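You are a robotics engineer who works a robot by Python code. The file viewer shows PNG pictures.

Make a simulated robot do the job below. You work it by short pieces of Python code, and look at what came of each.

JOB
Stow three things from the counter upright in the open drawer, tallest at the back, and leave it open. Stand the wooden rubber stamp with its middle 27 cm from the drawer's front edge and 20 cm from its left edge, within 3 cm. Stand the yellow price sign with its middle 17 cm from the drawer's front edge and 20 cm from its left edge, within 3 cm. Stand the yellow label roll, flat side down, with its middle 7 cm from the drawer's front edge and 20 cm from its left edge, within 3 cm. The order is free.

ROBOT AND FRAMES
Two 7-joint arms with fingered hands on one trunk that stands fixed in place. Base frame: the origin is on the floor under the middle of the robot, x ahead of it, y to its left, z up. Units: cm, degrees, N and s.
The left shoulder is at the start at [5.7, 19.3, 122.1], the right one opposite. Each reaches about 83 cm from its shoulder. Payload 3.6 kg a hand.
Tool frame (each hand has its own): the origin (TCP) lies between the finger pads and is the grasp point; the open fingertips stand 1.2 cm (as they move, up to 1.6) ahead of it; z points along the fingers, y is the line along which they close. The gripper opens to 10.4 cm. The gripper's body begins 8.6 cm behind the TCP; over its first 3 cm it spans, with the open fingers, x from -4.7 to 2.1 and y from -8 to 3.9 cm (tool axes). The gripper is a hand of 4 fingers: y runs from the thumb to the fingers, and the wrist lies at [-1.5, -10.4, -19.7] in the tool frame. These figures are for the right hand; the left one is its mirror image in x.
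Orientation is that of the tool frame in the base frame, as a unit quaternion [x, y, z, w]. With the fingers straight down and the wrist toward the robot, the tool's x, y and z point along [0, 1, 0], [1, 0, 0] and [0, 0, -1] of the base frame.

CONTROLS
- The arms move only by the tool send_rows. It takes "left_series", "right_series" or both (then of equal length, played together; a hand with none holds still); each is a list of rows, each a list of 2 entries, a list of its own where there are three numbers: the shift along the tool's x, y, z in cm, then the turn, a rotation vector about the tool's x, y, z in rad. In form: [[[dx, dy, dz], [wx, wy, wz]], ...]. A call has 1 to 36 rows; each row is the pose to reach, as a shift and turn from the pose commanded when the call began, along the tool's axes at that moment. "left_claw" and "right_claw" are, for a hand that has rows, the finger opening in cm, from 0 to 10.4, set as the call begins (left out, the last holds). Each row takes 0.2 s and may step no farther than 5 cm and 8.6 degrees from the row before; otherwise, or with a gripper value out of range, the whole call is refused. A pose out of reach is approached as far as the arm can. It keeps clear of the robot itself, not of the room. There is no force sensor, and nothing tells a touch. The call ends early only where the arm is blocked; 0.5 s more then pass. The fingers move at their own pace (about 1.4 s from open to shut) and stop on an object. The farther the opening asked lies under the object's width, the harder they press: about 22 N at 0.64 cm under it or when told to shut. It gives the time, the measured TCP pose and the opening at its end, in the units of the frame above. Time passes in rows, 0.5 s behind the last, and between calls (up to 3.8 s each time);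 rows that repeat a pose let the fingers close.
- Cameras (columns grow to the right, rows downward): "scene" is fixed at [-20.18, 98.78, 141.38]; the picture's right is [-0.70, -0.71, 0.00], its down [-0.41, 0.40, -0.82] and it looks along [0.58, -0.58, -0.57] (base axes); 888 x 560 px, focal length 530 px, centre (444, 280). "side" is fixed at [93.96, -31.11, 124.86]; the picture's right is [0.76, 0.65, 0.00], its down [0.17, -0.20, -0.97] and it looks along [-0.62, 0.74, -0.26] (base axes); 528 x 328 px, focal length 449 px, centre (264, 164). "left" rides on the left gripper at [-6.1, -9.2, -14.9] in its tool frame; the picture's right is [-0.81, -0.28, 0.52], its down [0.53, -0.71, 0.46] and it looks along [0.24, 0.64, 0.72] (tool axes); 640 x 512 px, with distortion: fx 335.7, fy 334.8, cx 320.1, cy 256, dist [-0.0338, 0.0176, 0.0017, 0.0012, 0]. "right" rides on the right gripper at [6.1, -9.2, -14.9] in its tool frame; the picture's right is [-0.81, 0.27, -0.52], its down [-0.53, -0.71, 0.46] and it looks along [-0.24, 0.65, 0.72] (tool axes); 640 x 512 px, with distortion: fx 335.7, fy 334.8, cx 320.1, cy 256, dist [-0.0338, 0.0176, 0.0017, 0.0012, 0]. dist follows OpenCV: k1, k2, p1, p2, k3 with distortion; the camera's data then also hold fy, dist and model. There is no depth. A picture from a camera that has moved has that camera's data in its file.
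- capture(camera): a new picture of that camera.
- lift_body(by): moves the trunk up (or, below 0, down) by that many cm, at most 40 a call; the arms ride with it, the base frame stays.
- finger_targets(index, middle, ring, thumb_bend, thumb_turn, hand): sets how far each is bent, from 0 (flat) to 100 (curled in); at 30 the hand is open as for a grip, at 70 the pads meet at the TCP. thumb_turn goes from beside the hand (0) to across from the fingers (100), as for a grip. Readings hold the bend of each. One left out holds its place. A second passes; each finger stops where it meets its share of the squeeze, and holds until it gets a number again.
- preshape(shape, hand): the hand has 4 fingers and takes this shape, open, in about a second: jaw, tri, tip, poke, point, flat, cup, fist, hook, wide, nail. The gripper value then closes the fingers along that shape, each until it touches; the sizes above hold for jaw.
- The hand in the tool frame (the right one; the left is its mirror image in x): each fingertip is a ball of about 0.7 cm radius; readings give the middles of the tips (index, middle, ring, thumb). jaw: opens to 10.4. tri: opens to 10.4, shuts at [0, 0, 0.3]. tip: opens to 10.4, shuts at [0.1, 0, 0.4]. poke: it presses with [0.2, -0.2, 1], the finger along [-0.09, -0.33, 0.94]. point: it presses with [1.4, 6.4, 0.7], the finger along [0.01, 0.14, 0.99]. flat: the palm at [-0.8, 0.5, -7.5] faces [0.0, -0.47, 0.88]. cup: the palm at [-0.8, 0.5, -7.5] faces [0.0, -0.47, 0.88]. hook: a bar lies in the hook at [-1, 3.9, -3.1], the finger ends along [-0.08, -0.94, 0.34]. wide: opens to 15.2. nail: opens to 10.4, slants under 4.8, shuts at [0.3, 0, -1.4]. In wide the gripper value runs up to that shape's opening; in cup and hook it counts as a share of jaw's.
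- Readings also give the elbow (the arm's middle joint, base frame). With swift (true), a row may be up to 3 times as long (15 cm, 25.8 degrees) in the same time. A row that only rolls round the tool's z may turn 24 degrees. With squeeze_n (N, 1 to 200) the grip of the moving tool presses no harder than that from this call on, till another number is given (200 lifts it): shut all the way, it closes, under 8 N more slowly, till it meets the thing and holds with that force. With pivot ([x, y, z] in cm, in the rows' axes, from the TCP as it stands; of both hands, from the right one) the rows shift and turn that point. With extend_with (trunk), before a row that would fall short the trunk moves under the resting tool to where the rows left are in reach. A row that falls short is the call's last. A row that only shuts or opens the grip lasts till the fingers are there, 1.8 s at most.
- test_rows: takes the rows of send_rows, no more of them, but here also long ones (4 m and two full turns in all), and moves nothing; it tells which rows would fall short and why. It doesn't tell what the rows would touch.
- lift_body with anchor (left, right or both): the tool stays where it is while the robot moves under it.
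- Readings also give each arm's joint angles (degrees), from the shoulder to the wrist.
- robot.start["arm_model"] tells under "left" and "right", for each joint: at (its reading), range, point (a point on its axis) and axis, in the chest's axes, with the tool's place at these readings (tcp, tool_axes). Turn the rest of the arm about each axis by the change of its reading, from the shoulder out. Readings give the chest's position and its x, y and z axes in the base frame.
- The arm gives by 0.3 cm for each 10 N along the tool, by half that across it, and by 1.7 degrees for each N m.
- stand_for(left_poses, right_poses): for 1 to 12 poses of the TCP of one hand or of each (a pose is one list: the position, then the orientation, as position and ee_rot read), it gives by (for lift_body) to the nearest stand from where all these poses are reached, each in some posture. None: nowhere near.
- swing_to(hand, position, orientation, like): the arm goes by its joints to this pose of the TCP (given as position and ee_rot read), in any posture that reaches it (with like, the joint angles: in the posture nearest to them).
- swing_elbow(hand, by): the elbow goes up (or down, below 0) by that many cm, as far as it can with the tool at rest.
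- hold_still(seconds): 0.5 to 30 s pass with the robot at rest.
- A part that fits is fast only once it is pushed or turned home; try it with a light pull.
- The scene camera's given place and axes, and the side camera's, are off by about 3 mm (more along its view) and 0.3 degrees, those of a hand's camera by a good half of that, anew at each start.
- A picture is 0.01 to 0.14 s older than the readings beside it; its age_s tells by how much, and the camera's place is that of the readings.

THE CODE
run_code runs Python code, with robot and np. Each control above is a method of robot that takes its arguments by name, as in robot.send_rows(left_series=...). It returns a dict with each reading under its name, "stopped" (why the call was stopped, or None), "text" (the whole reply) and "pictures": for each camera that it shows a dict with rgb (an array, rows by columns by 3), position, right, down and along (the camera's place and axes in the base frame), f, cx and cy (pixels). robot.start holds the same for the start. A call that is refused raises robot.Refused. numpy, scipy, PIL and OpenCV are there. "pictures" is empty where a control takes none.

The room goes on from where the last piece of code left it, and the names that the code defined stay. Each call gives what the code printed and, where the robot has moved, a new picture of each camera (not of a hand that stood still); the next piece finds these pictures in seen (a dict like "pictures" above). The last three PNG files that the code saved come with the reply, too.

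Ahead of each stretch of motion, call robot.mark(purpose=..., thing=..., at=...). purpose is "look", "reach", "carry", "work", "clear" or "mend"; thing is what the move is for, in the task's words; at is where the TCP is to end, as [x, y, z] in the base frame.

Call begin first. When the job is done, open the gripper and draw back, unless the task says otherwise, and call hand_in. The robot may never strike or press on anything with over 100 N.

Request:
begin()

```text
The code runs in /workdir/runs/start0.
time_s: 0.0
left_position: [36.18, 43.47, 113.54]
left_ee_rot: [0.707, 0.707, 0.001, 0.001]
left_finger_gap: 10.37
left_shape: jaw
left_bend: [30.0, 30.0, 30.0, 30.0, 97.0]
left_fingertips: [[-0.66, 5.81, 0.28], [1.09, 5.88, 0.39], [2.7, 6.02, -0.05], [-0.02, -5.87, 0.26]]
left_joint angles: [2.5, 70.8, 59.4, 121.7, 81.5, -95.5, 14.8]
left_elbow: [4.41, 49.27, 113.89]
right_position: [53.56, 9.94, 114.31]
right_ee_rot: [0.707, 0.707, 0.001, -0.001]
right_finger_gap: 10.35
right_shape: jaw
right_bend: [30.0, 30.0, 30.0, 30.0, 97.0]
right_fingertips: [[0.62, 5.67, 0.35], [-1.17, 5.91, 0.39], [-2.87, 5.93, 0.02], [0.01, -5.87, 0.25]]
right_joint angles: [135.0, 5.4, -95.1, 85.6, -104.8, 82.5, -98.2]
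right_elbow: [34.92, -19.47, 133.59]
trunk travel left (down, up): [-45.0, 8.6]
chest position: [3.81, 0.08, 122.88]
chest axes: [[0.9191, 0.0, -0.3941], [0.0, 1.0, 0.0], [0.3941, 0.0, 0.9191]]
at 0 s; pictures: scene, right, left, side
```

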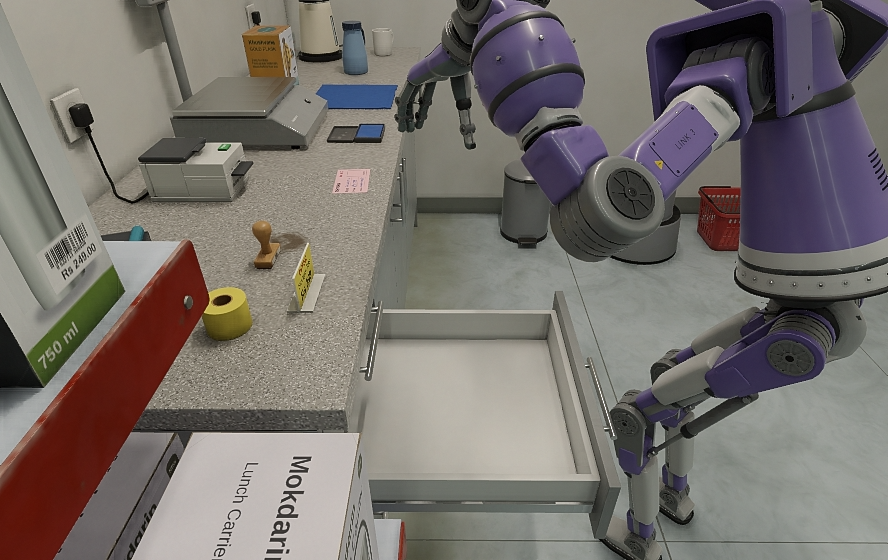

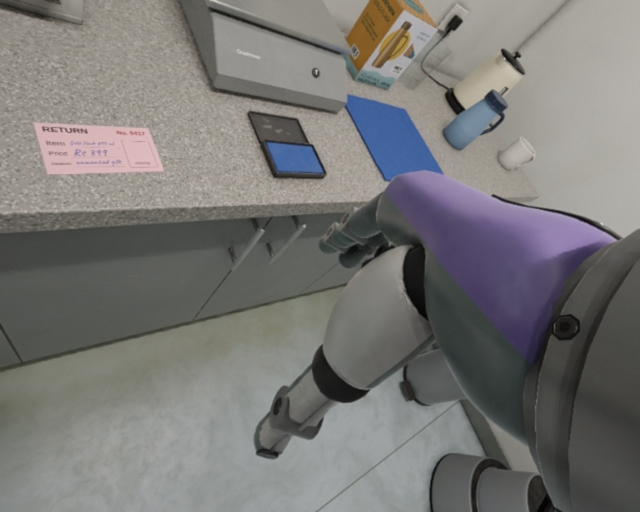

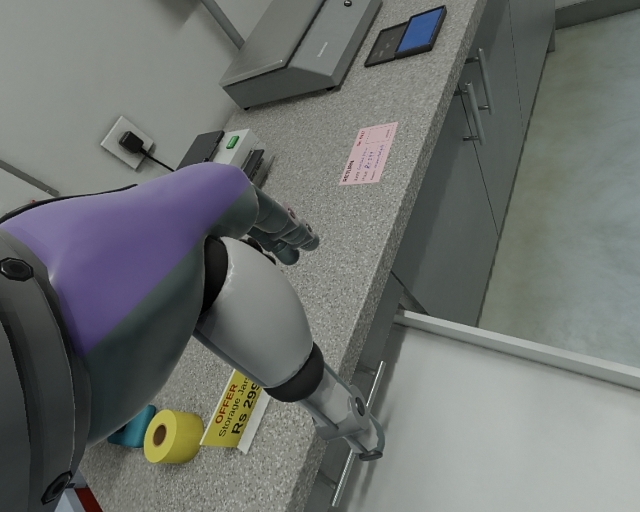

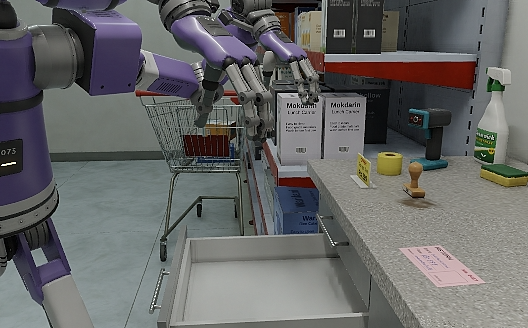

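```python
import numpy as np, cv2
from PIL import Image
S=robot.start
print(S.keys())
P=S['pictures']
for k,v in P.items():
    print(k,{a:(b if a!='rgb' else b.shape) for a,b in v.items()})
    Image.fromarray(v['rgb']).save(f'{k}0.png')
print(S['arm_model'])
print(S['text'])
def crop(img,box,sc,name):
    x0,y0,x1,y1=box
    im=cv2.resize(img[y0:y1,x0:x1],None,fx=sc,fy=sc,interpolation=cv2.INTER_CUBIC)
    Image.fromarray(im).save(name)
crop(P['scene']['rgb'],(180,200,360,360),6,'a.png')
crop(P['side']['rgb'],(330,130,460,220),8,'b.png')
crop(P['scene']['rgb'],(340,270,660,560),4,'c.png')
```

```text
dict_keys(['stopped', 'text', 'time_s', 'left_position', 'left_ee_rot', 'left_finger_gap', 'left_shape', 'left_bend', 'left_fingertips', 'left_joint angles', 'left_elbow', 'right_position', 'right_ee_rot', 'right_finger_gap', 'right_shape', 'right_bend', 'right_fingertips', 'right_joint angles', 'right_elbow', 'trunk travel left (down, up)', 'chest position', 'chest axes', 'pictures', 'arm_model'])
scene {'position': array([-20.18,  98.78, 141.38]), 'right': array([-0.7023, -0.7119,  0.    ]), 'down': array([-0.4063,  0.4009, -0.8211]), 'along': array([ 0.5845, -0.5767, -0.5708]), 'f': 530.0, 'cx': 444.0, 'cy': 280.0, 'age_s': 0.103, 'rgb': (560, 888, 3)}
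right {'position': array([ 44.39,  16.21, 129.18]), 'right': array([ 0.2738, -0.8107,  0.5175]), 'down': array([-0.7133, -0.532 , -0.4562]), 'along': array([ 0.6451, -0.2443, -0.724 ]), 'f': 335.7, 'cx': 320.1, 'cy': 256.0, 'fy': 334.8, 'dist': array([-0.0338,  0.0176,  0.0017,  0.0012,  0.    ]), 'model': 'radial', 'age_s': 0.047, 'rgb': (512, 640, 3)}
left {'position': array([ 26.81,  37.21, 128.47]), 'right': array([-0.2753, -0.8105, -0.5169]), 'down': array([-0.7145,  0.5323, -0.454 ]), 'along': array([ 0.6432,  0.2443, -0.7257]), 'f': 335.7, 'cx': 320.1, 'cy': 256.0, 'fy': 334.8, 'dist': array([-0.0338,  0.0176,  0.0017,  0.0012,  0.    ]), 'model': 'radial', 'age_s': 0.028, 'rgb': (512, 640, 3)}
side {'position': array([ 93.96, -31.11, 124.86]), 'right': array([0.7638, 0.6454, 0.    ]), 'down': array([ 0.1687, -0.1996, -0.9652]), 'along': array([-0.623 ,  0.7373, -0.2613]), 'f': 448.7, 'cx': 264.0, 'cy': 164.0, 'age_s': 0.092, 'rgb': (328, 528, 3)}
{'left': {'at': [2.52, 70.77, 59.37, 121.71, 81.48, -95.48, 14.83], 'range': [[-66.0, 170.0], [-23.0, 147.0], [-147.0, 147.0], [2.0, 144.0], [-164.0, 164.0], [-115.0, 115.0], [-172.0, 172.0]], 'point': [[2.0, 12.46, 0.0], [2.0, 19.26, 0.0], [2.14, 28.1, -3.08], [3.83, 49.55, -7.83], [8.23, 49.97, 0.76], [15.97, 44.97, 18.04], [20.74, 44.97, 15.31]], 'axis': [[0.0, -1.0, 0.0], [0.999, 0.0, 0.044], [-0.0145, -0.9442, 0.329], [0.8808, -0.1678, -0.4428], [-0.395, 0.2553, -0.8825], [-0.1277, -0.9666, -0.2224], [-0.8679, 0.0004, 0.4968]], 'slides': [False, False, False, False, False, False, False], 'tcp': [33.34, 43.46, 4.03], 'tool_axes': [[0.0006, 1.0, 0.0002], [0.919, -0.0006, 0.3942], [0.3942, 0.0, -0.919]]}, 'right': {'at': [134.99, 5.44, -95.11, 85.6, -104.77, 82.5, -98.16], 'range': [[-66.0, 170.0], [-23.0, 147.0], [-147.0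, 147.0], [2.0, 144.0], [-164.0, 164.0], [-115.0, 115.0], [-172.0, 172.0]], 'point': [[2.0, -12.46, 0.0], [2.0, -19.26, 0.0], [8.59, -20.15, 6.59], [24.35, -19.33, 21.97], [28.05, -10.78, 24.54], [31.65, 8.44, 25.67], [36.42, 8.44, 22.94]], 'axis': [[0.0, -1.0, 0.0], [0.7069, 0.0, -0.7073], [0.7041, -0.0948, 0.7037], [-0.6981, 0.0887, 0.7104], [0.1834, 0.9813, 0.0577], [-0.4913, 0.1423, -0.8593], [0.8681, 0.0, -0.4963]], 'slides': [False, False, False, False, False, False, False], 'tcp': [49.03, 9.94, 11.67], 'tool_axes': [[0.0002, 1.0, 0.0002], [0.9188, -0.0002, 0.3946], [0.3946, 0.0001, -0.9188]]}}
time_s: 0.0
left_position: [36.18, 43.47, 113.54]
left_ee_rot: [0.707, 0.707, 0.001, 0.001]
left_finger_gap: 10.37
left_shape: jaw
left_bend: [30.0, 30.0, 30.0, 30.0, 97.0]
left_fingertips: [[-0.66, 5.81, 0.28], [1.09, 5.88, 0.39], [2.7, 6.02, -0.05], [-0.02, -5.87, 0.26]]
left_joint angles: [2.5, 70.8, 59.4, 121.7, 81.5, -95.5, 14.8]
left_elbow: [4.41, 49.27, 113.89]
right_position: [53.56, 9.94, 114.31]
right_ee_rot: [0.707, 0.707, 0.001, -0.001]
right_finger_gap: 10.35
right_shape: jaw
right_bend: [30.0, 30.0, 30.0, 30.0, 97.0]
right_fingertips: [[0.62, 5.67, 0.35], [-1.17, 5.91, 0.39], [-2.87, 5.93, 0.02], [0.01, -5.87, 0.25]]
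right_joint angles: [135.0, 5.4, -95.1, 85.6, -104.8, 82.5, -98.2]
right_elbow: [34.92, -19.47, 133.59]
trunk travel left (down, up): [-45.0, 8.6]
chest position: [3.81, 0.08, 122.88]
chest axes: [[0.9191, 0.0, -0.3941], [0.0, 1.0, 0.0], [0.3941, 0.0, 0.9191]]
at 0 s; pictures: a.png, b.png, c.png
```

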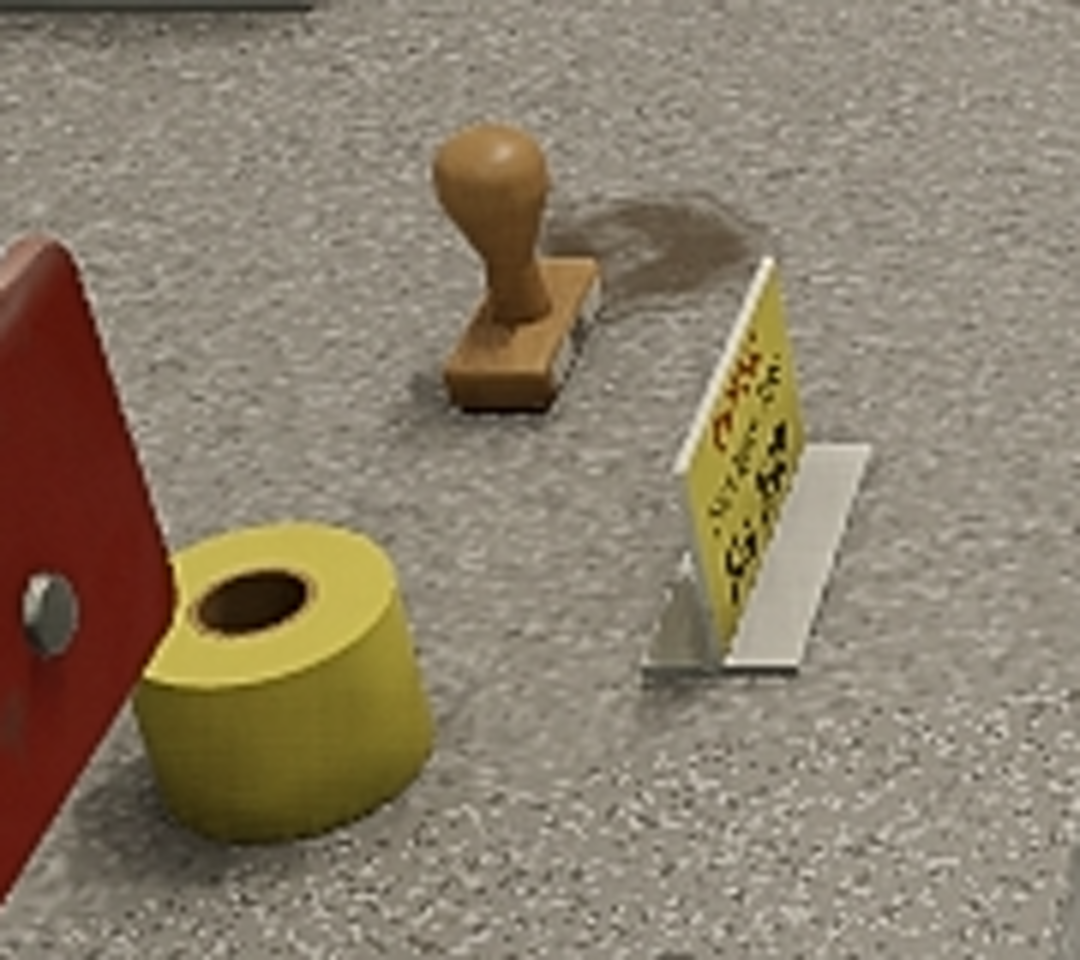

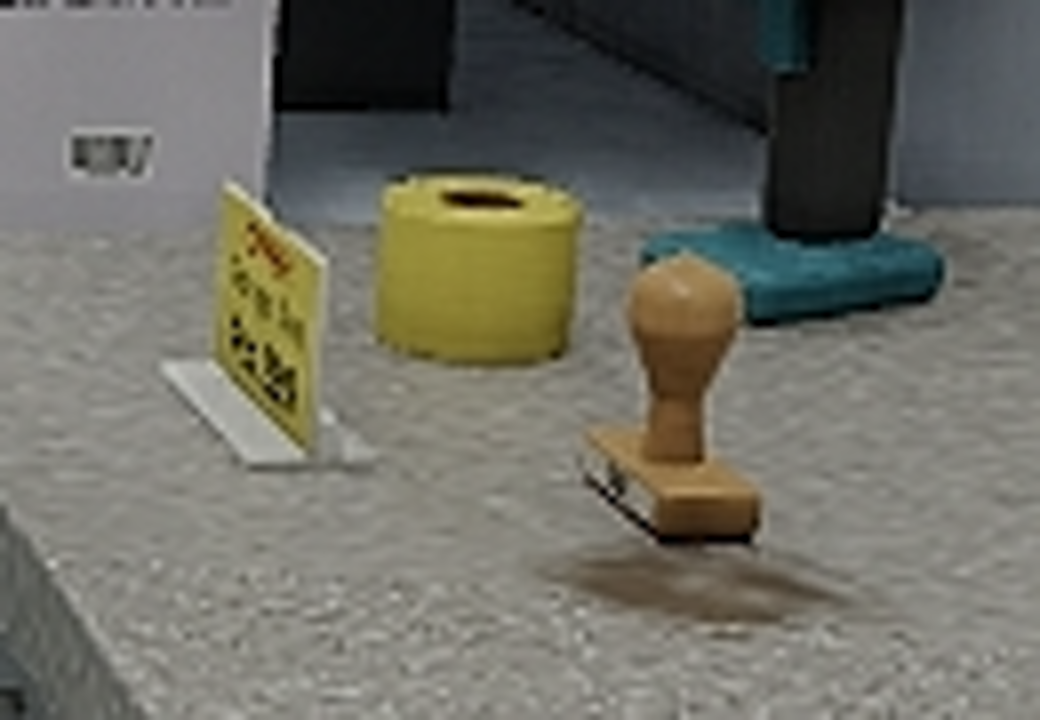

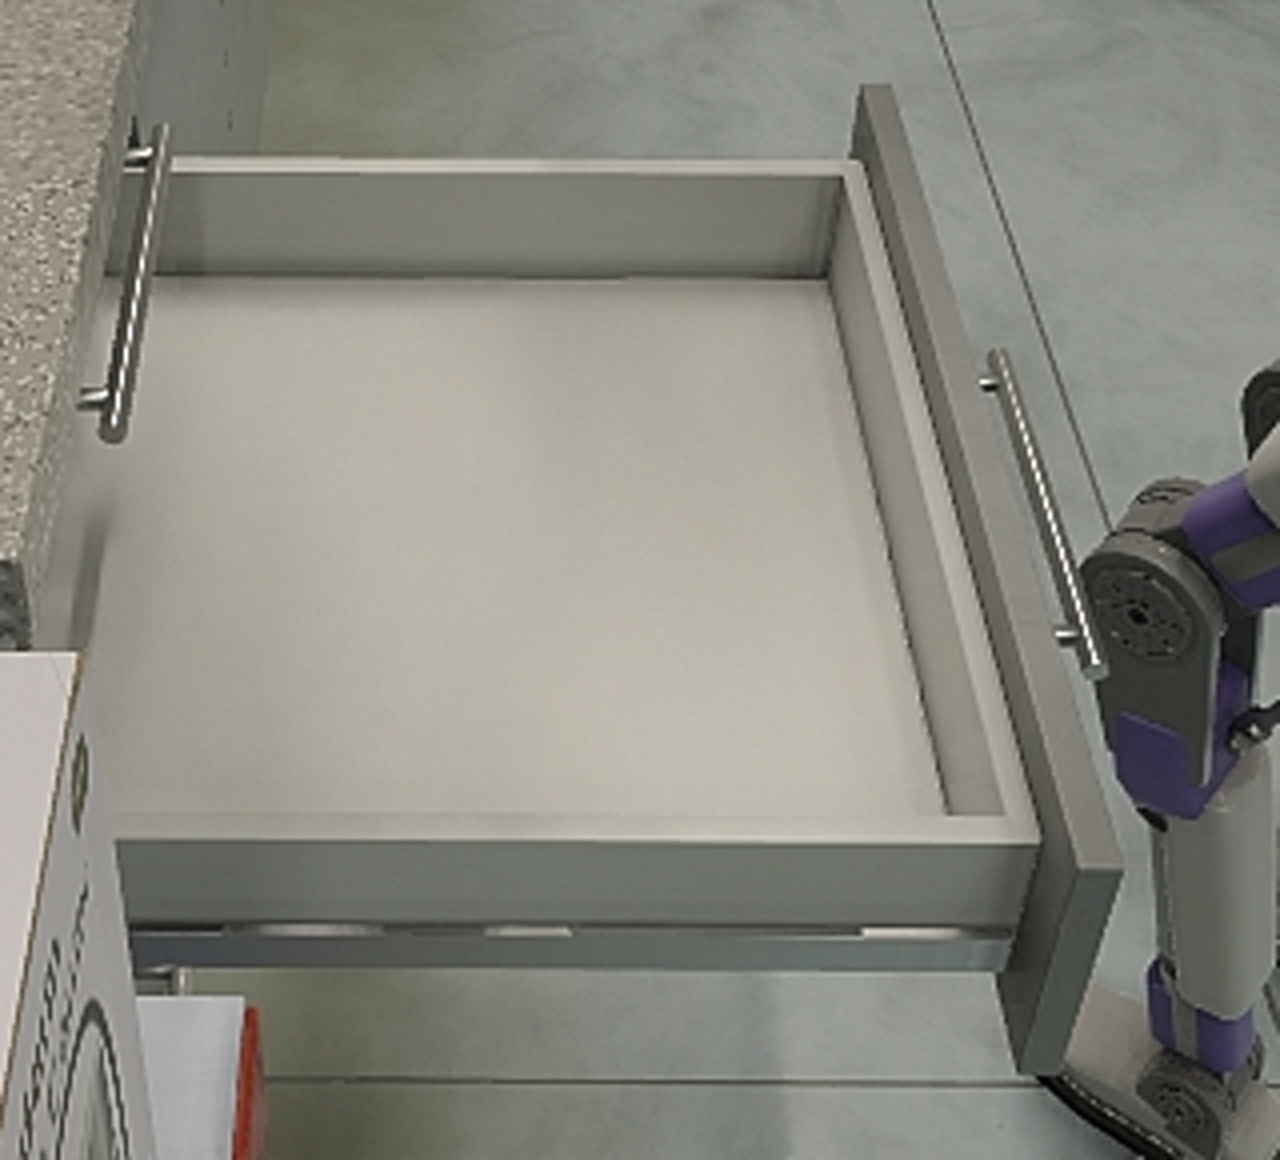

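```python
crop(P['side']['rgb'],(140,200,400,328),5,'a.png')
crop(P['left']['rgb'],(100,350,300,500),6,'b.png')
crop(P['left']['rgb'],(300,270,640,512),4,'c.png')
```

```text
at 0 s; pictures: a.png, b.png, c.png
```

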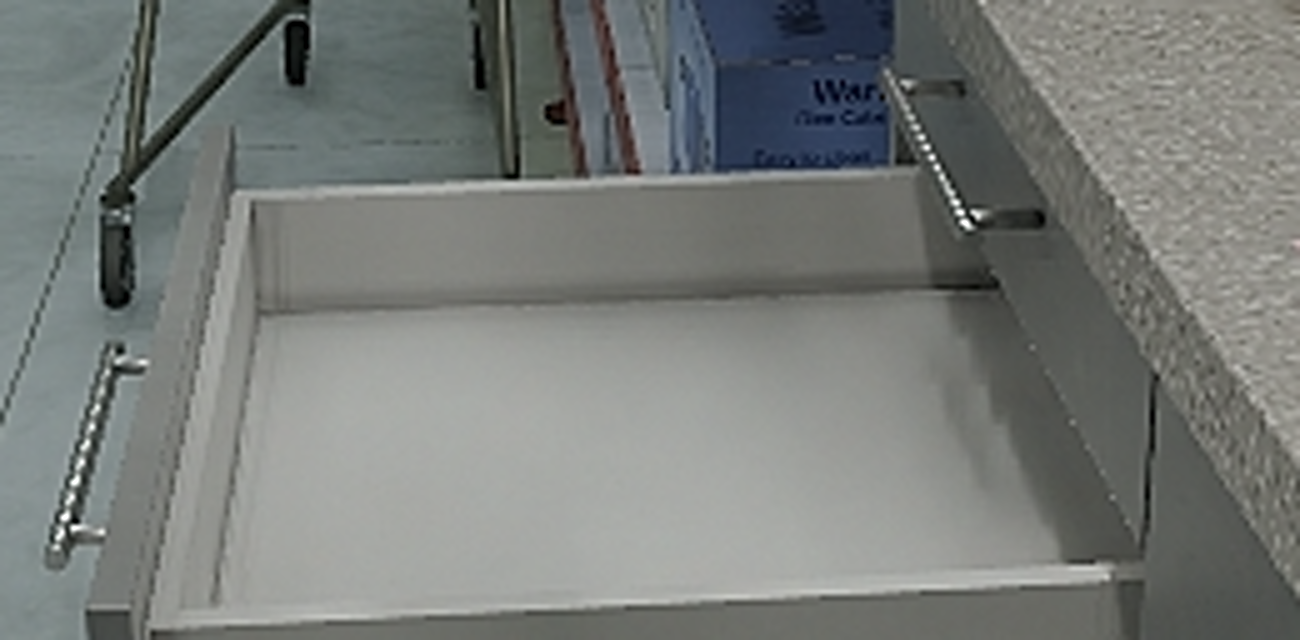

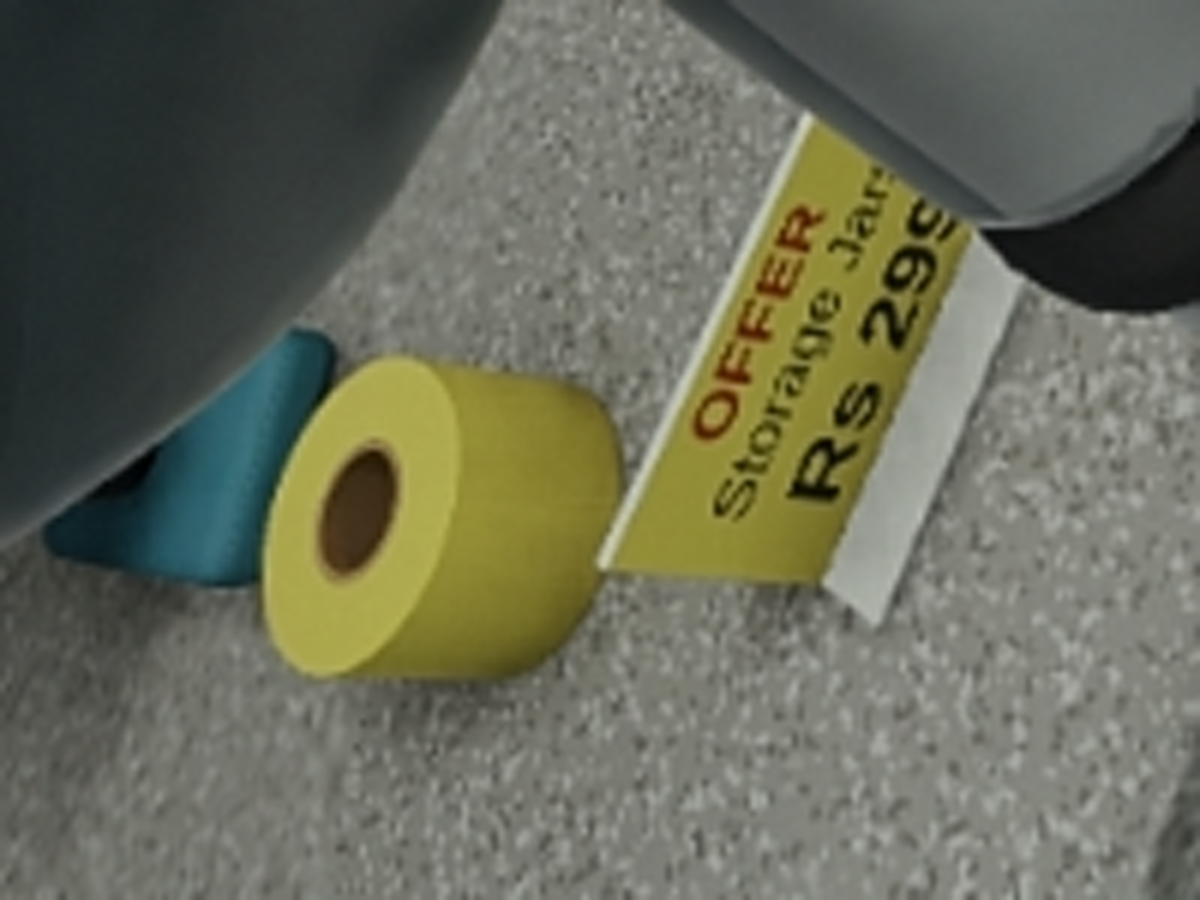

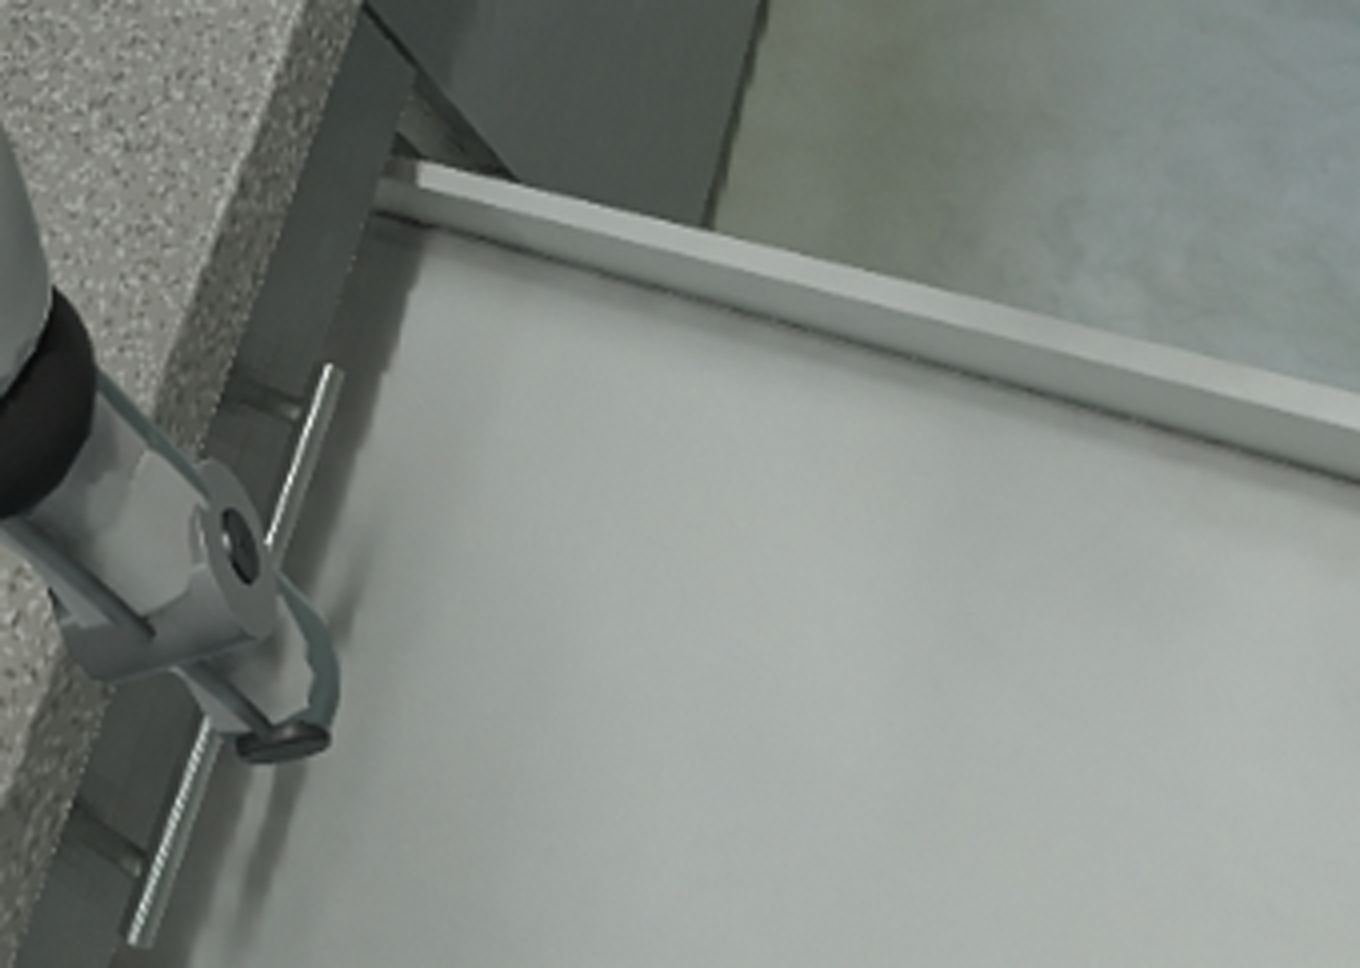

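```python
from scipy.spatial.transform import Rotation as R, Slerp
def ray(c,u,v):
    if 'dist' in c:
        K=np.array([[c['f'],0,c['cx']],[0,c['fy'],c['cy']],[0,0,1]])
        x,y=cv2.undistortPoints(np.array([[[u,v]]],float),K,np.array(c['dist'],float))[0,0]
    else:
        x,y=(u-c['cx'])/c['f'],(v-c['cy'])/c['f']
    d=x*np.array(c['right'])+y*np.array(c['down'])+np.array(c['along'])
    return np.array(c['position'],float),d/np.linalg.norm(d)
def proj(c,p):
    p=np.atleast_2d(np.array(p,float))-c['position']
    q=np.stack([p@c['right'],p@c['down'],p@c['along']],1)
    if 'dist' in c:
        K=np.array([[c['f'],0,c['cx']],[0,c['fy'],c['cy']],[0,0,1]])
        return cv2.projectPoints(q,np.zeros(3),np.zeros(3),K,np.array(c['dist'],float))[0][:,0]
    return np.stack([c['cx']+c['f']*q[:,0]/q[:,2],c['cy']+c['f']*q[:,1]/q[:,2]],1)
def tri(*obs):
    A=np.zeros((3,3));b=np.zeros(3);rs=[]
    for c,u,v in obs:
        o,d=ray(c,u,v);M=np.eye(3)-np.outer(d,d);A+=M;b+=M@o;rs.append((o,M))
    p=np.linalg.solve(A,b)
    return p.round(2),[round(float(np.linalg.norm(M@(p-o))),2) for o,M in rs]
def onz(c,u,v,z):
    o,d=ray(c,u,v);return (o+d*(z-o[2])/d[2]).round(2)
sc,sd,lf=P['scene'],P['side'],P['left']
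A=lambda u,v:(sc,180+u/6,200+v/6)
B=lambda u,v:(sd,330+u/8,130+v/8)
C=lambda u,v:(sc,340+u/4,270+v/4)
D=lambda u,v:(sd,140+u/5,200+v/5)
E=lambda u,v:(lf,100+u/6,350+v/6)
F=lambda u,v:(lf,300+u/4,270+v/4)
print('roll top',tri(A(252,601),B(483,199),E(360,511)), tri(A(252,601),E(360,511)))
print('sign top L',tri(A(683,468),B(228,184),E(604,565)))
print('sign top R',tri(A(768,259),B(324,260)))
print('sign base front L',tri(A(798,665),B(163,364),E(878,625)))
print('sign base front R',tri(A(871,447),B(247,462)))
print('stamp knob',tri(A(492,178),B(685,305)))
print('stamp base top corner front R',tri(A(598,261),B(660,497)))
print('stamp base top corner front L',tri(A(550,373),B(585,432)))
print('drawer inner top FL',tri(C(1003,815),D(252,201)))
print('drawer inner top FR',tri(C(845,177),D(178,612)))
print('drawer floor FL', tri(C(960,870),D(260,314)))
print('front panel top L outer',tri(C(1120,869),D(208,128)))
print('front panel top L inner',tri(C(1082,869),D(233,127)))
print('front panel top R outer',tri(C(889,85),D(88,608)))
print('front panel top R inner',tri(C(861,85),D(131,607)))
print('upper handle L',tri(C(113,433),D(886,70),F(140,942)))
print('upper handle R',tri(C(163,127),D(968,228),F(334,368)))
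```

```text
roll top (array([44.68, 79.04, 95.98]), [0.15, 0.18, 0.27]) (array([44.51, 78.96, 96.05]), [0.18, 0.18])
sign top L (array([40.16, 69.86, 97.55]), [0.17, 0.17, 0.25])
sign top R (array([47.32, 62.87, 97.65]), [0.0, 0.0])
sign base front L (array([38.8 , 68.5 , 91.52]), [0.16, 0.26, 0.34])
sign base front R (array([45.99, 61.41, 91.5 ]), [0.02, 0.02])
stamp knob (array([57.03, 65.72, 97.39]), [0.04, 0.04])
stamp base top corner front R (array([58.12, 62.55, 92.8 ]), [0.07, 0.07])
stamp base top corner front L (array([54.01, 66.66, 92.73]), [0.1, 0.1])
drawer inner top FL (array([-0.15, 46.94, 69.31]), [0.08, 0.08])
drawer inner top FR (array([27.96, 18.63, 69.31]), [0.13, 0.13])
drawer floor FL (array([ 1.4 , 45.89, 62.98]), [0.05, 0.05])
front panel top L outer (array([-5.18, 47.97, 72.19]), [0.12, 0.12])
front panel top L inner (array([-4.18, 49.  , 72.2 ]), [0.16, 0.16])
front panel top R outer (array([28.93, 13.71, 72.5 ]), [0.06, 0.06])
front panel top R inner (array([30.07, 14.83, 72.47]), [0.11, 0.11])
upper handle L (array([31.38, 64.72, 79.98]), [0.18, 0.36, 0.54])
upper handle R (array([45.46, 50.55, 80.16]), [0.32, 0.21, 0.53])
at 0 s; pictures: none, as the robot has not moved
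```

```python
U=np.array([1,1,0])/2**.5; W=np.array([-1,1,0])/2**.5; Z=np.array([0,0,1.])
def cw(p): p=np.array(p);return np.array([p@U,p@W,p[2]]).round(2)
def wc(u,w,z): return u*U+w*W+z*Z
for n,p in dict(roll=[44.6,79.0,96],signTL=[40.16,69.86,97.55],signTR=[47.32,62.87,97.65],sbL=[38.8,68.5,91.5],sbR=[45.99,61.41,91.5],knob=[57.03,65.72,97.39],stR=[58.12,62.55,92.8],stL=[54.01,66.66,92.73],FL=[-.15,46.94,69.31],FR=[27.96,18.63,69.31],pLo=[-5.18,47.97,72.2],pLi=[-4.18,49,72.2],pRo=[28.93,13.71,72.5],pRi=[30.07,14.83,72.5],hL=[31.38,64.72,80],hR=[45.46,50.55,80.16]).items(): print(n,cw(p))
print('floor z: FL corner along ray')
for z in (61,61.5,62,62.5): print(z,cw(onz(*D(260,314),z)),cw(onz(*C(828,277),z)),cw(onz(*C(200,275),z)),cw(onz(*D(900,290),z)),cw(onz(*F(700,295),z)),cw(onz(*F(1300,468),z)))
print('rims');
for o in [C(200,173),C(845,177),C(200,158),C(860,161),C(200,815),C(1003,815),C(200,840),C(1035,842),D(252,201),D(900,177),F(500,205),F(1300,415),F(500,180),F(1300,378)]: print(cw(onz(*o,69.3)))
print('counter edge')
for o in [(sc,345,409),(sc,402,150),(sc,150,408),(sd,307,161),(sd,400,290),F(280,30),F(165,370),F(10,790)]: print(cw(onz(*o,91.1)))
print('roll')
for o in [A(145,668),A(390,560),A(250,687),A(290,522),E(410,358),E(320,677),E(462,470),E(263,570)]: 
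    q=onz(*o,96.0);print(cw(q),np.linalg.norm(q[:2]-[44.6,79.0]))
print('stamp base')
for o in [A(445,372),A(550,373),A(598,261),A(540,260),B(660,497),B(760,493),B(585,432)]: print(cw(onz(*o,92.8)))
for o in [A(462,410),A(548,410),B(660,543),B(752,542)]: print(cw(onz(*o,91)))
print('sign base')
for o in [A(642,665),A(798,665),A(871,447),A(722,665),B(247,462),B(378,458),B(163,364),B(312,458)]: print(cw(onz(*o,91.5)))
```

```text
roll [87.4  24.32 96.  ]
signTL [77.8  21.   97.55]
signTR [77.92 11.   97.65]
sbL [75.87 21.   91.5 ]
sbR [75.94 10.9  91.5 ]
knob [86.8   6.14 97.39]
stR [85.33  3.13 92.8 ]
stL [85.33  8.94 92.73]
FL [33.09 33.3  69.31]
FR [32.94 -6.6  69.31]
pLo [30.26 37.58 72.2 ]
pLi [31.69 37.6  72.2 ]
pRo [ 30.15 -10.76  72.5 ]
pRi [ 31.75 -10.78  72.5 ]
hL [67.95 23.57 80.  ]
hR [67.89  3.6  80.16]
floor z: FL corner along ray
61 [33.14 35.28 61.  ] [32.62 -7.91 61.  ] [68.57 -7.84 61.  ] [72.08 35.13 61.  ] [60.03 -6.68 61.  ] [38.98 -6.43 61.  ]
61.5 [33.23 34.32 61.5 ] [32.77 -7.34 61.5 ] [68.49 -7.27 61.5 ] [71.86 34.16 61.5 ] [59.93 -6.57 61.5 ] [39.03 -6.33 61.5 ]
62 [33.31 33.34 62.  ] [32.9  -6.77 62.  ] [68.41 -6.7  62.  ] [71.65 33.2  62.  ] [59.81 -6.47 62.  ] [39.07 -6.22 62.  ]
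62.5 [33.4  32.37 62.5 ] [33.05 -6.19 62.5 ] [68.33 -6.12 62.5 ] [71.43 32.23 62.5 ] [59.71 -6.36 62.5 ] [39.12 -6.12 62.5 ]
rims
[68.   -6.76 69.3 ]
[32.81 -6.65 69.3 ]
[68.11 -8.09 69.3 ]
[31.76 -8.07 69.3 ]
[64.35 33.49 69.3 ]
[33.01 33.28 69.3 ]
[64.25 34.6  69.3 ]
[32.03 34.46 69.3 ]
[33.16 33.26 69.3 ]
[71.45 33.42 69.3 ]
[67.2  -6.49 69.3 ]
[39.9  -6.43 69.3 ]
[67.55 -7.63 69.3 ]
[40.   -7.64 69.3 ]
counter edge
[68.07 39.7  91.1 ]
[ 67.25 -46.63  91.1 ]
[92.14 39.69 91.1 ]
[67.82 38.15 91.1 ]
[ 68.33 -33.69  91.1 ]
[67.97 -5.3  91.1 ]
[67.54  6.32 91.1 ]
[67.48 18.69 91.1 ]
roll
[89.12 26.66 96.  ] 2.902033769617443
[84.8  22.42 96.  ] 3.227413825340653
[86.45 27.34 96.  ] 3.1577840331472964
[87.75 20.86 96.  ] 3.482814953453598
[87.94 21.26 96.  ] 3.115541686448764
[85.78 27.3  96.  ] 3.3888198535773464
[84.49 22.27 96.  ] 3.562611401766973
[89.34 26.72 96.  ] 3.0866324692130025
stamp base
[88.13  9.13 92.8 ]
[85.16  9.16 92.8 ]
[85.41  3.03 92.8 ]
[87.15  2.99 92.8 ]
[85.21  3.01 92.8 ]
[88.13  3.1  92.8 ]
[85.4   8.94 92.8 ]
[88.25  8.35 91.  ]
[85.79  8.33 91.  ]
[85.88  4.22 91.  ]
[88.5   4.09 91.  ]
sign base
[79.89 20.75 91.5 ]
[75.94 20.73 91.5 ]
[75.96 10.89 91.5 ]
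[77.87 20.73 91.5 ]
[75.92 10.88 91.5 ]
[79.93 10.93 91.5 ]
[76.17 21.09 91.5 ]
[77.97 11.09 91.5 ]
at 0 s; pictures: none, as the robot has not moved
```

```python
crop(P['side']['rgb'],(260,30,528,220),5,'a.png')
crop(P['scene']['rgb'],(60,200,260,440),4,'b.png')
def ori(yaw,tilt=0,roll=0):
    # yaw: direction of tool y (deg from base x); tilt: fingers lean forward
    y=np.array([np.cos(np.radians(yaw)),np.sin(np.radians(yaw)),0]);z=-Z;x=np.cross(y,z)
    M=R.from_matrix(np.stack([x,y,z],1))
    return M*R.from_rotvec([-np.radians(tilt),0,0])*R.from_rotvec([0,np.radians(roll),0])
print(ori(45,15).as_matrix().round(2))
def pose(p,r): return list(map(float,p))+list(map(float,r.as_quat()))
for n,ps in dict(stamp=[pose(wc(86.7,6,97),ori(45)),pose(wc(59.3,13.7,68),ori(45))],
  sign=[pose(wc(77.9,15.9,96),ori(45)),pose(wc(49.3,13.7,67),ori(45))],
  roll=[pose(wc(87.2,24.3,94.3),ori(45)),pose(wc(39.5,13.7,65.3),ori(45))],
  roll57=[pose(wc(87.2,24.3,94.3),ori(60)),pose(wc(39.5,13.7,65.3),ori(0))],
  roll10=[pose(wc(87.2,24.3,94.3),ori(57,10)),pose(wc(39.5,13.7,65.3),ori(0,10))]).items():
    r=robot.stand_for(left_poses=ps);print(n,r if not isinstance(r,dict) else r.get('text'))
```

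```text
[[-0.71  0.68  0.18]
 [ 0.71  0.68  0.18]
 [ 0.    0.26 -0.97]]
stamp by: -10.0
sign by: -10.0
roll by: None
roll57 by: None
roll10 by: -10.0
at 0 s; pictures: scene, side, a.png, b.png
```

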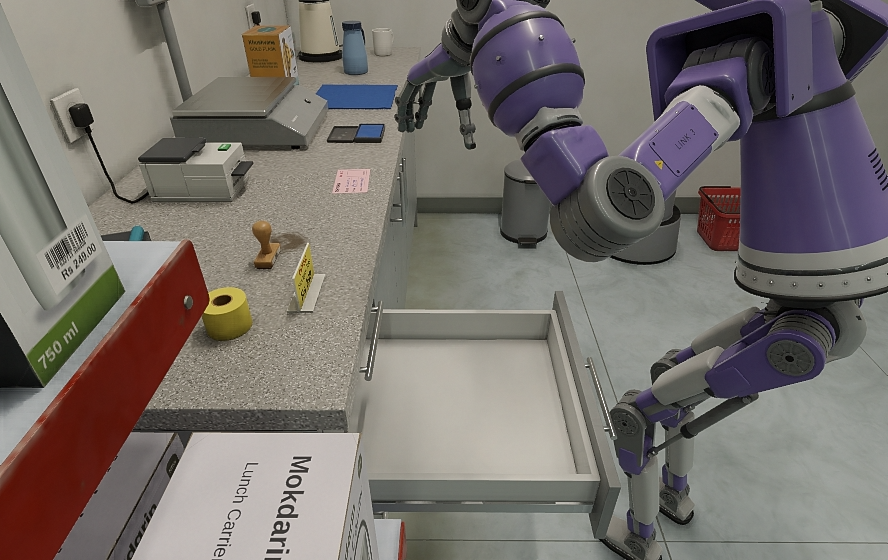

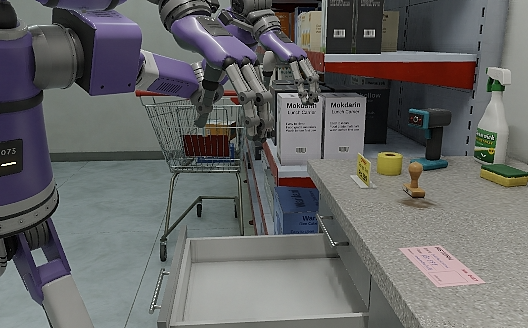

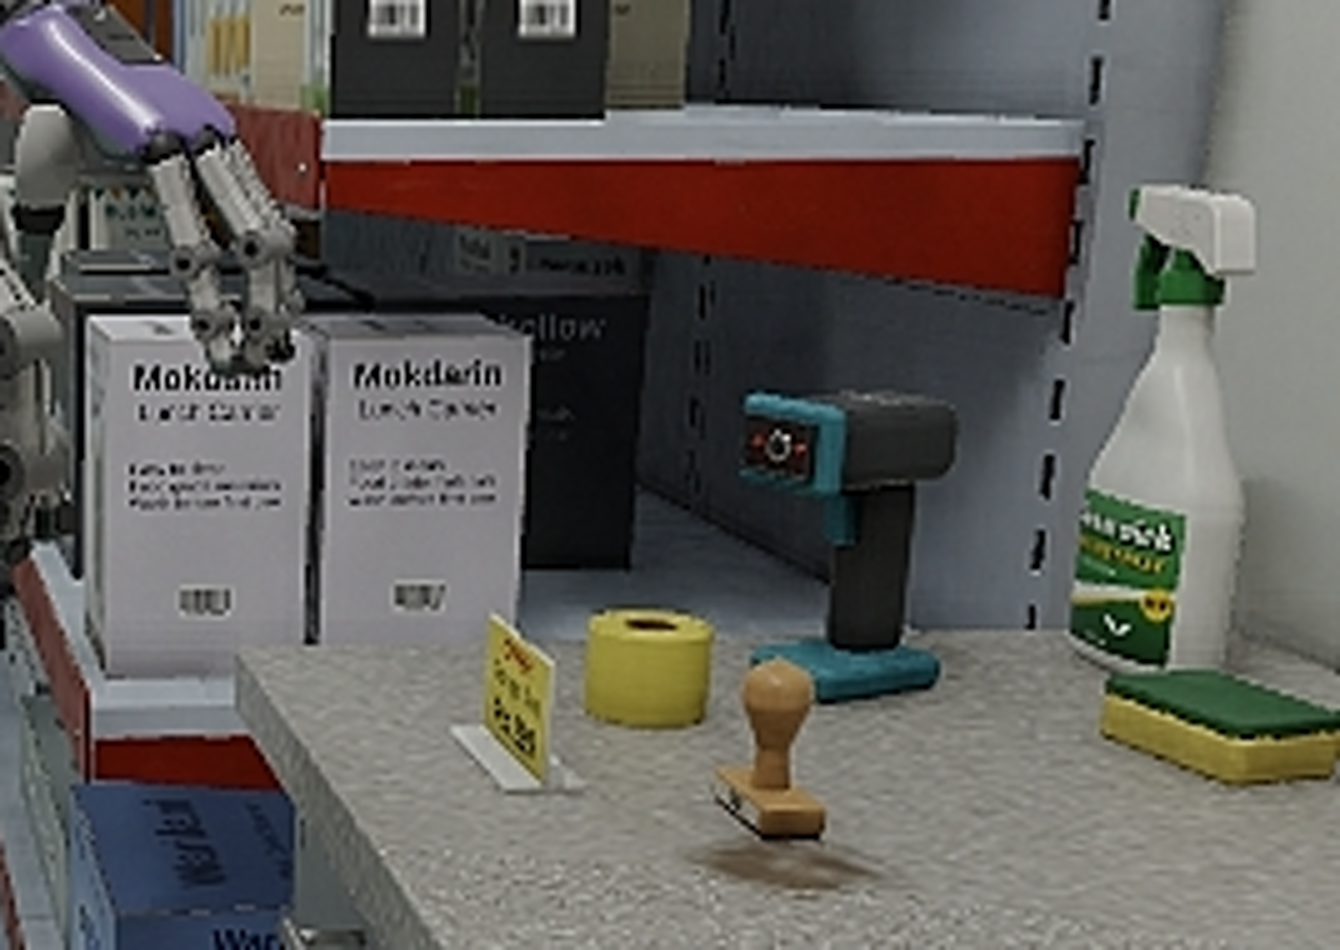

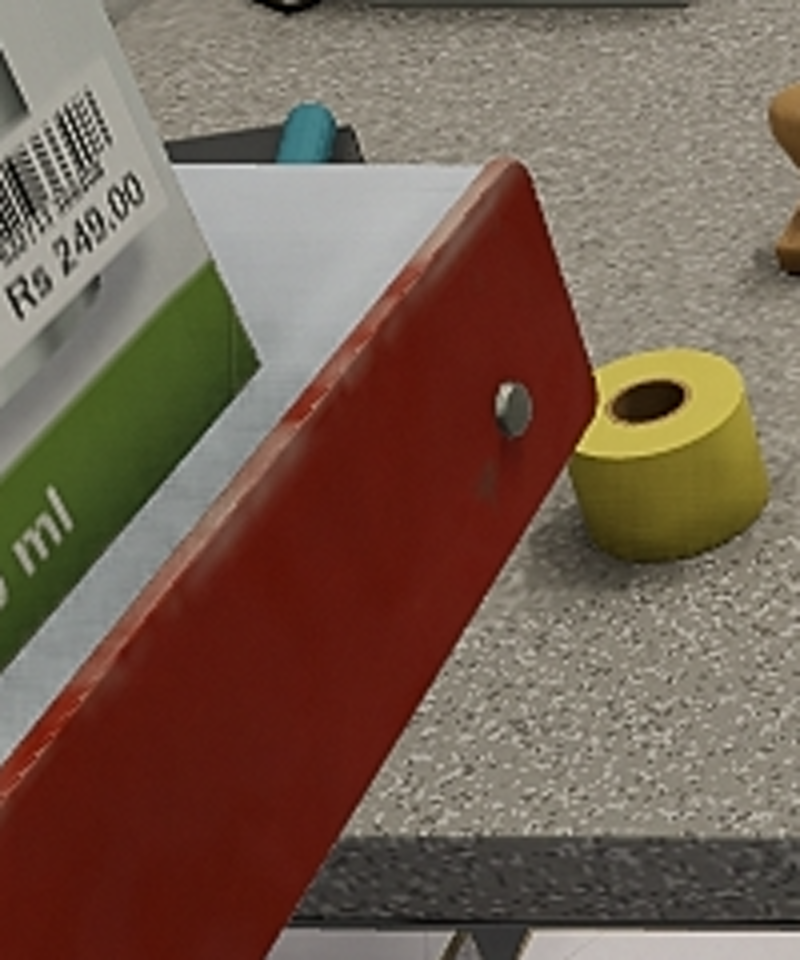

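```python
G=lambda u,v:(sd,260+u/5,30+v/5)
H=lambda u,v:(sc,60+u/4,200+v/4)
p,e=tri(G(325,120),H(505,160));print('shelf corner',cw(p),e)
p,e=tri(G(835,405),H(312,108));print('scanner nose R top',cw(p),e)
for o in [G(818,700),G(938,686),G(752,672),E(335,350),E(245,588)]: print('scanner base',cw(onz(*o,91.3)))
for o in [G(108,675),G(305,670)]: print(cw(onz(*o,86)))
from scipy.optimize import least_squares
AM=S['arm_model']['left']
def fk(q,chp,cha,AM=AM):
    T=np.eye(4);pts=[]
    for i in range(7):
        a=np.array(AM['axis'][i]);a/=np.linalg.norm(a);p=np.array(AM['point'][i])
        pts.append(T[:3,:3]@p+T[:3,3])
        Rm=R.from_rotvec(a*np.radians(q[i]-AM['at'][i])).as_matrix()
        Ti=np.eye(4);Ti[:3,:3]=Rm;Ti[:3,3]=p-Rm@p;T=T@Ti
    Cm=np.array(cha).T
    tcp=Cm@(T[:3,:3]@AM['tcp']+T[:3,3])+chp
    Rt=Cm@T[:3,:3]@np.array(AM['tool_axes']).T
    return tcp,R.from_matrix(Rt),[Cm@p+chp for p in pts]
ch=(np.array(S['chest position']),S['chest axes'])
t,r,pts=fk(AM['at'],*ch);print(t,r.as_quat(),np.round(pts,1))
rng=np.array(AM['range'])
def ik(p,r,q0,ch,wq=0.01):
    def f(q):
        t,rr,_=fk(q,*ch);return np.r_[t-p,(rr*r.inv()).as_rotvec()*30,wq*(q-q0)]
    s=least_squares(f,np.clip(q0,rng[:,0]+2.1,rng[:,1]-2.1),bounds=(rng[:,0]+2,rng[:,1]-2))
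    return s.x,np.linalg.norm(s.fun[:6])
for n,p,r in [('stamp',wc(86.7,6,97),ori(45)),('stamp10',wc(86.7,6,97),ori(45,12)),('sign',wc(77.9,15.9,96),ori(45)),('roll',wc(87.2,24.3,94.3),ori(55,0)),('roll10',wc(87.2,24.3,94.3),ori(55,12)),('roll20',wc(87.2,24.3,94.3),ori(55,20)),
   ('Dstamp',wc(59.3,13.7,68),ori(45)),('Dstamp',wc(59.3,13.7,68),ori(45,12)),('Dsign',wc(49.3,13.7,67),ori(45)),('Droll',wc(39.5,13.7,65.3),ori(45,0)),('Droll',wc(39.5,13.7,65.3),ori(0,12)),('Droll',wc(39.5,13.7,65.3),ori(-45,12))]:
    q,e=ik(p,r,np.array(AM['at']),ch);pts=fk(q,*ch)[2];print(n,q.round(0),round(e,2),'elbow',cw(pts[3]),'wrist',cw(pts[5]))
```

```text
shelf corner [ 74.8   50.48 121.49] [0.01, 0.01]
scanner nose R top [ 96.13  23.44 107.6 ] [0.16, 0.16]
scanner base [97.68 25.22 91.3 ]
scanner base [105.56  27.41  91.3 ]
scanner base [96.41 31.17 91.3 ]
scanner base [97.28 24.37 91.3 ]
scanner base [96.08 30.15 91.3 ]
[62.12 52.87 86.  ]
[75.29 53.03 86.  ]
[ 36.041017  43.54     113.444679] [7.07324230e-01 7.06889263e-01 3.71196600e-05 5.57313443e-05] [[  5.6  12.5 122.1]
 [  5.6  19.3 122.1]
 [  4.6  28.2 119.2]
 [  4.2  49.6 114.2]
 [ 11.7  50.  120.3]
 [ 25.6  45.  133.2]
 [ 28.9  45.  128.8]]
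stamp [-62. 121.  61.  37.  94. -43.  29.] 0.12 elbow [ 48.6   14.7  122.11] wrist [ 76.12   7.51 116.73]
stamp10 [-56. 113.  54.  58.  64. -34.  61.] 0.05 elbow [ 47.47  19.34 123.01] wrist [ 72.36   7.52 114.16]
sign [ 28.  66.  16.  77.  45. -70.  26.] 0.05 elbow [ 40.75  27.33 110.34] wrist [ 67.4   17.43 115.72]
roll [ 82.  58.   3.  18.  23. -53.   0.] 0.9 elbow [ 47.43  17.6  116.26] wrist [ 75.62  23.72 113.95]
roll10 [ 52.  59.  13.  45.  28. -49.  14.] 0.12 elbow [ 43.84  21.89 109.91] wrist [ 72.71  23.3  111.42]
roll20 [ 40.  57.  20.  55.  23. -43.  22.] 0.07 elbow [ 41.68  23.45 107.39] wrist [ 70.56  22.92 109.28]
Dstamp [  5.  20.  29.  90.  12. -48.  24.] 0.04 elbow [21.58 22.67 93.84] wrist [48.88 15.23 87.75]
Dstamp [  9.   4.  41.  91.   8. -34.   6.] 0.05 elbow [16.79 16.44 91.5 ] wrist [45.01 15.25 85.15]
Dsign [ -5.   3.  33. 104.   7. -46.  19.] 0.05 elbow [11.33 20.92 93.53] wrist [38.89 15.24 86.75]
Droll [-11. -16.  39. 110.   9. -38.   2.] 0.05 elbow [ 2.11 15.48 95.51] wrist [29.09 15.25 85.04]
Droll [-15.  -3.  43.  97.  79. -44. -81.] 0.06 elbow [ 5.19 22.37 96.3 ] wrist [30.49 24.87 82.47]
Droll [  -8.   16.   40.   81.   85.  -75. -107.] 0.05 elbow [15.35 26.53 95.77] wrist [41.02 27.98 82.47]
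at 0 s; pictures: none, as the robot has not moved
```

```python
cur={'p':np.array(S['left_position']),'r':R.from_quat(S['left_ee_rot'])}
def rows_of(poses,c=None):
    c=c or cur
    return [[c['r'].inv().apply(p-c['p']).tolist(),(c['r'].inv()*r).as_rotvec().tolist()] for p,r in poses]
def route(ts,tr,yr,ydr):
    return [(wc(85.5,6,104),ori(45,ts)),(wc(86.7,6,97.3),ori(45,ts)),(wc(84,6,105),ori(45,ts)),(wc(59.3,13.7,100),ori(45,ts)),(wc(59.3,13.7,68.3),ori(45,ts)),(wc(57,13.7,102),ori(45,0)),
     (wc(77.9,15.9,103),ori(45)),(wc(77.9,15.9,96),ori(45)),(wc(76,15.9,101),ori(45)),(wc(55,13.7,98),ori(45)),(wc(49.3,13.7,67),ori(45)),(wc(52,13.7,100),ori(45)),
     (wc(85,24.3,102),ori(yr,tr)),(wc(87.2,24.3,94.3),ori(yr,tr)),(wc(85,24.3,99),ori(yr,tr)),(wc(55,18,97),ori(yr,tr)),(wc(39.5,13.7,75),ori(ydr,tr)),(wc(39.5,13.7,65.3),ori(ydr,tr)),(wc(39.5,13.7,90),ori(ydr,tr))]
for a in [(0,12,55,10),(10,15,55,10)]:
    r=robot.test_rows(left_series=rows_of(route(*a)));print(a,r['text'],'\n')
crop(P['scene']['rgb'],(320,160,390,205),12,'a.png')
crop(P['right']['rgb'],(20,110,180,190),6,'b.png')
crop(P['side']['rgb'],(390,235,500,300),9,'c.png')
```

```text
(0, 12, 55, 10) left hand would fall short: row 19 (row 19: joint 1, 4 at its end (1 is at the shoulder); short by 1.4 cm and 0.0 degrees; the last pose is in reach with the trunk moved by 5.0 cm; with extend_with the robot looks for a place from which the rows are in reach)
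left fingertips at the last pose, as now bent (base frame): [[23.9, 38.0, 90.8], [23.7, 39.7, 90.8], [23.4, 41.4, 91.2], [12.5, 36.6, 88.5]] 

(10, 15, 55, 10) left hand would fall short: row 19 (row 19: joint 1, 4 at its end (1 is at the shoulder); short by 0.8 cm and 0.0 degrees; the last pose is in reach with the trunk moved by 5.0 cm; with extend_with the robot looks for a place from which the rows are in reach)
left fingertips at the last pose, as now bent (base frame): [[23.8, 38.0, 91.1], [23.6, 39.7, 91.1], [23.3, 41.4, 91.5], [12.5, 36.6, 88.2]]
at 0 s; pictures: scene, side, a.png, b.png, c.png
```

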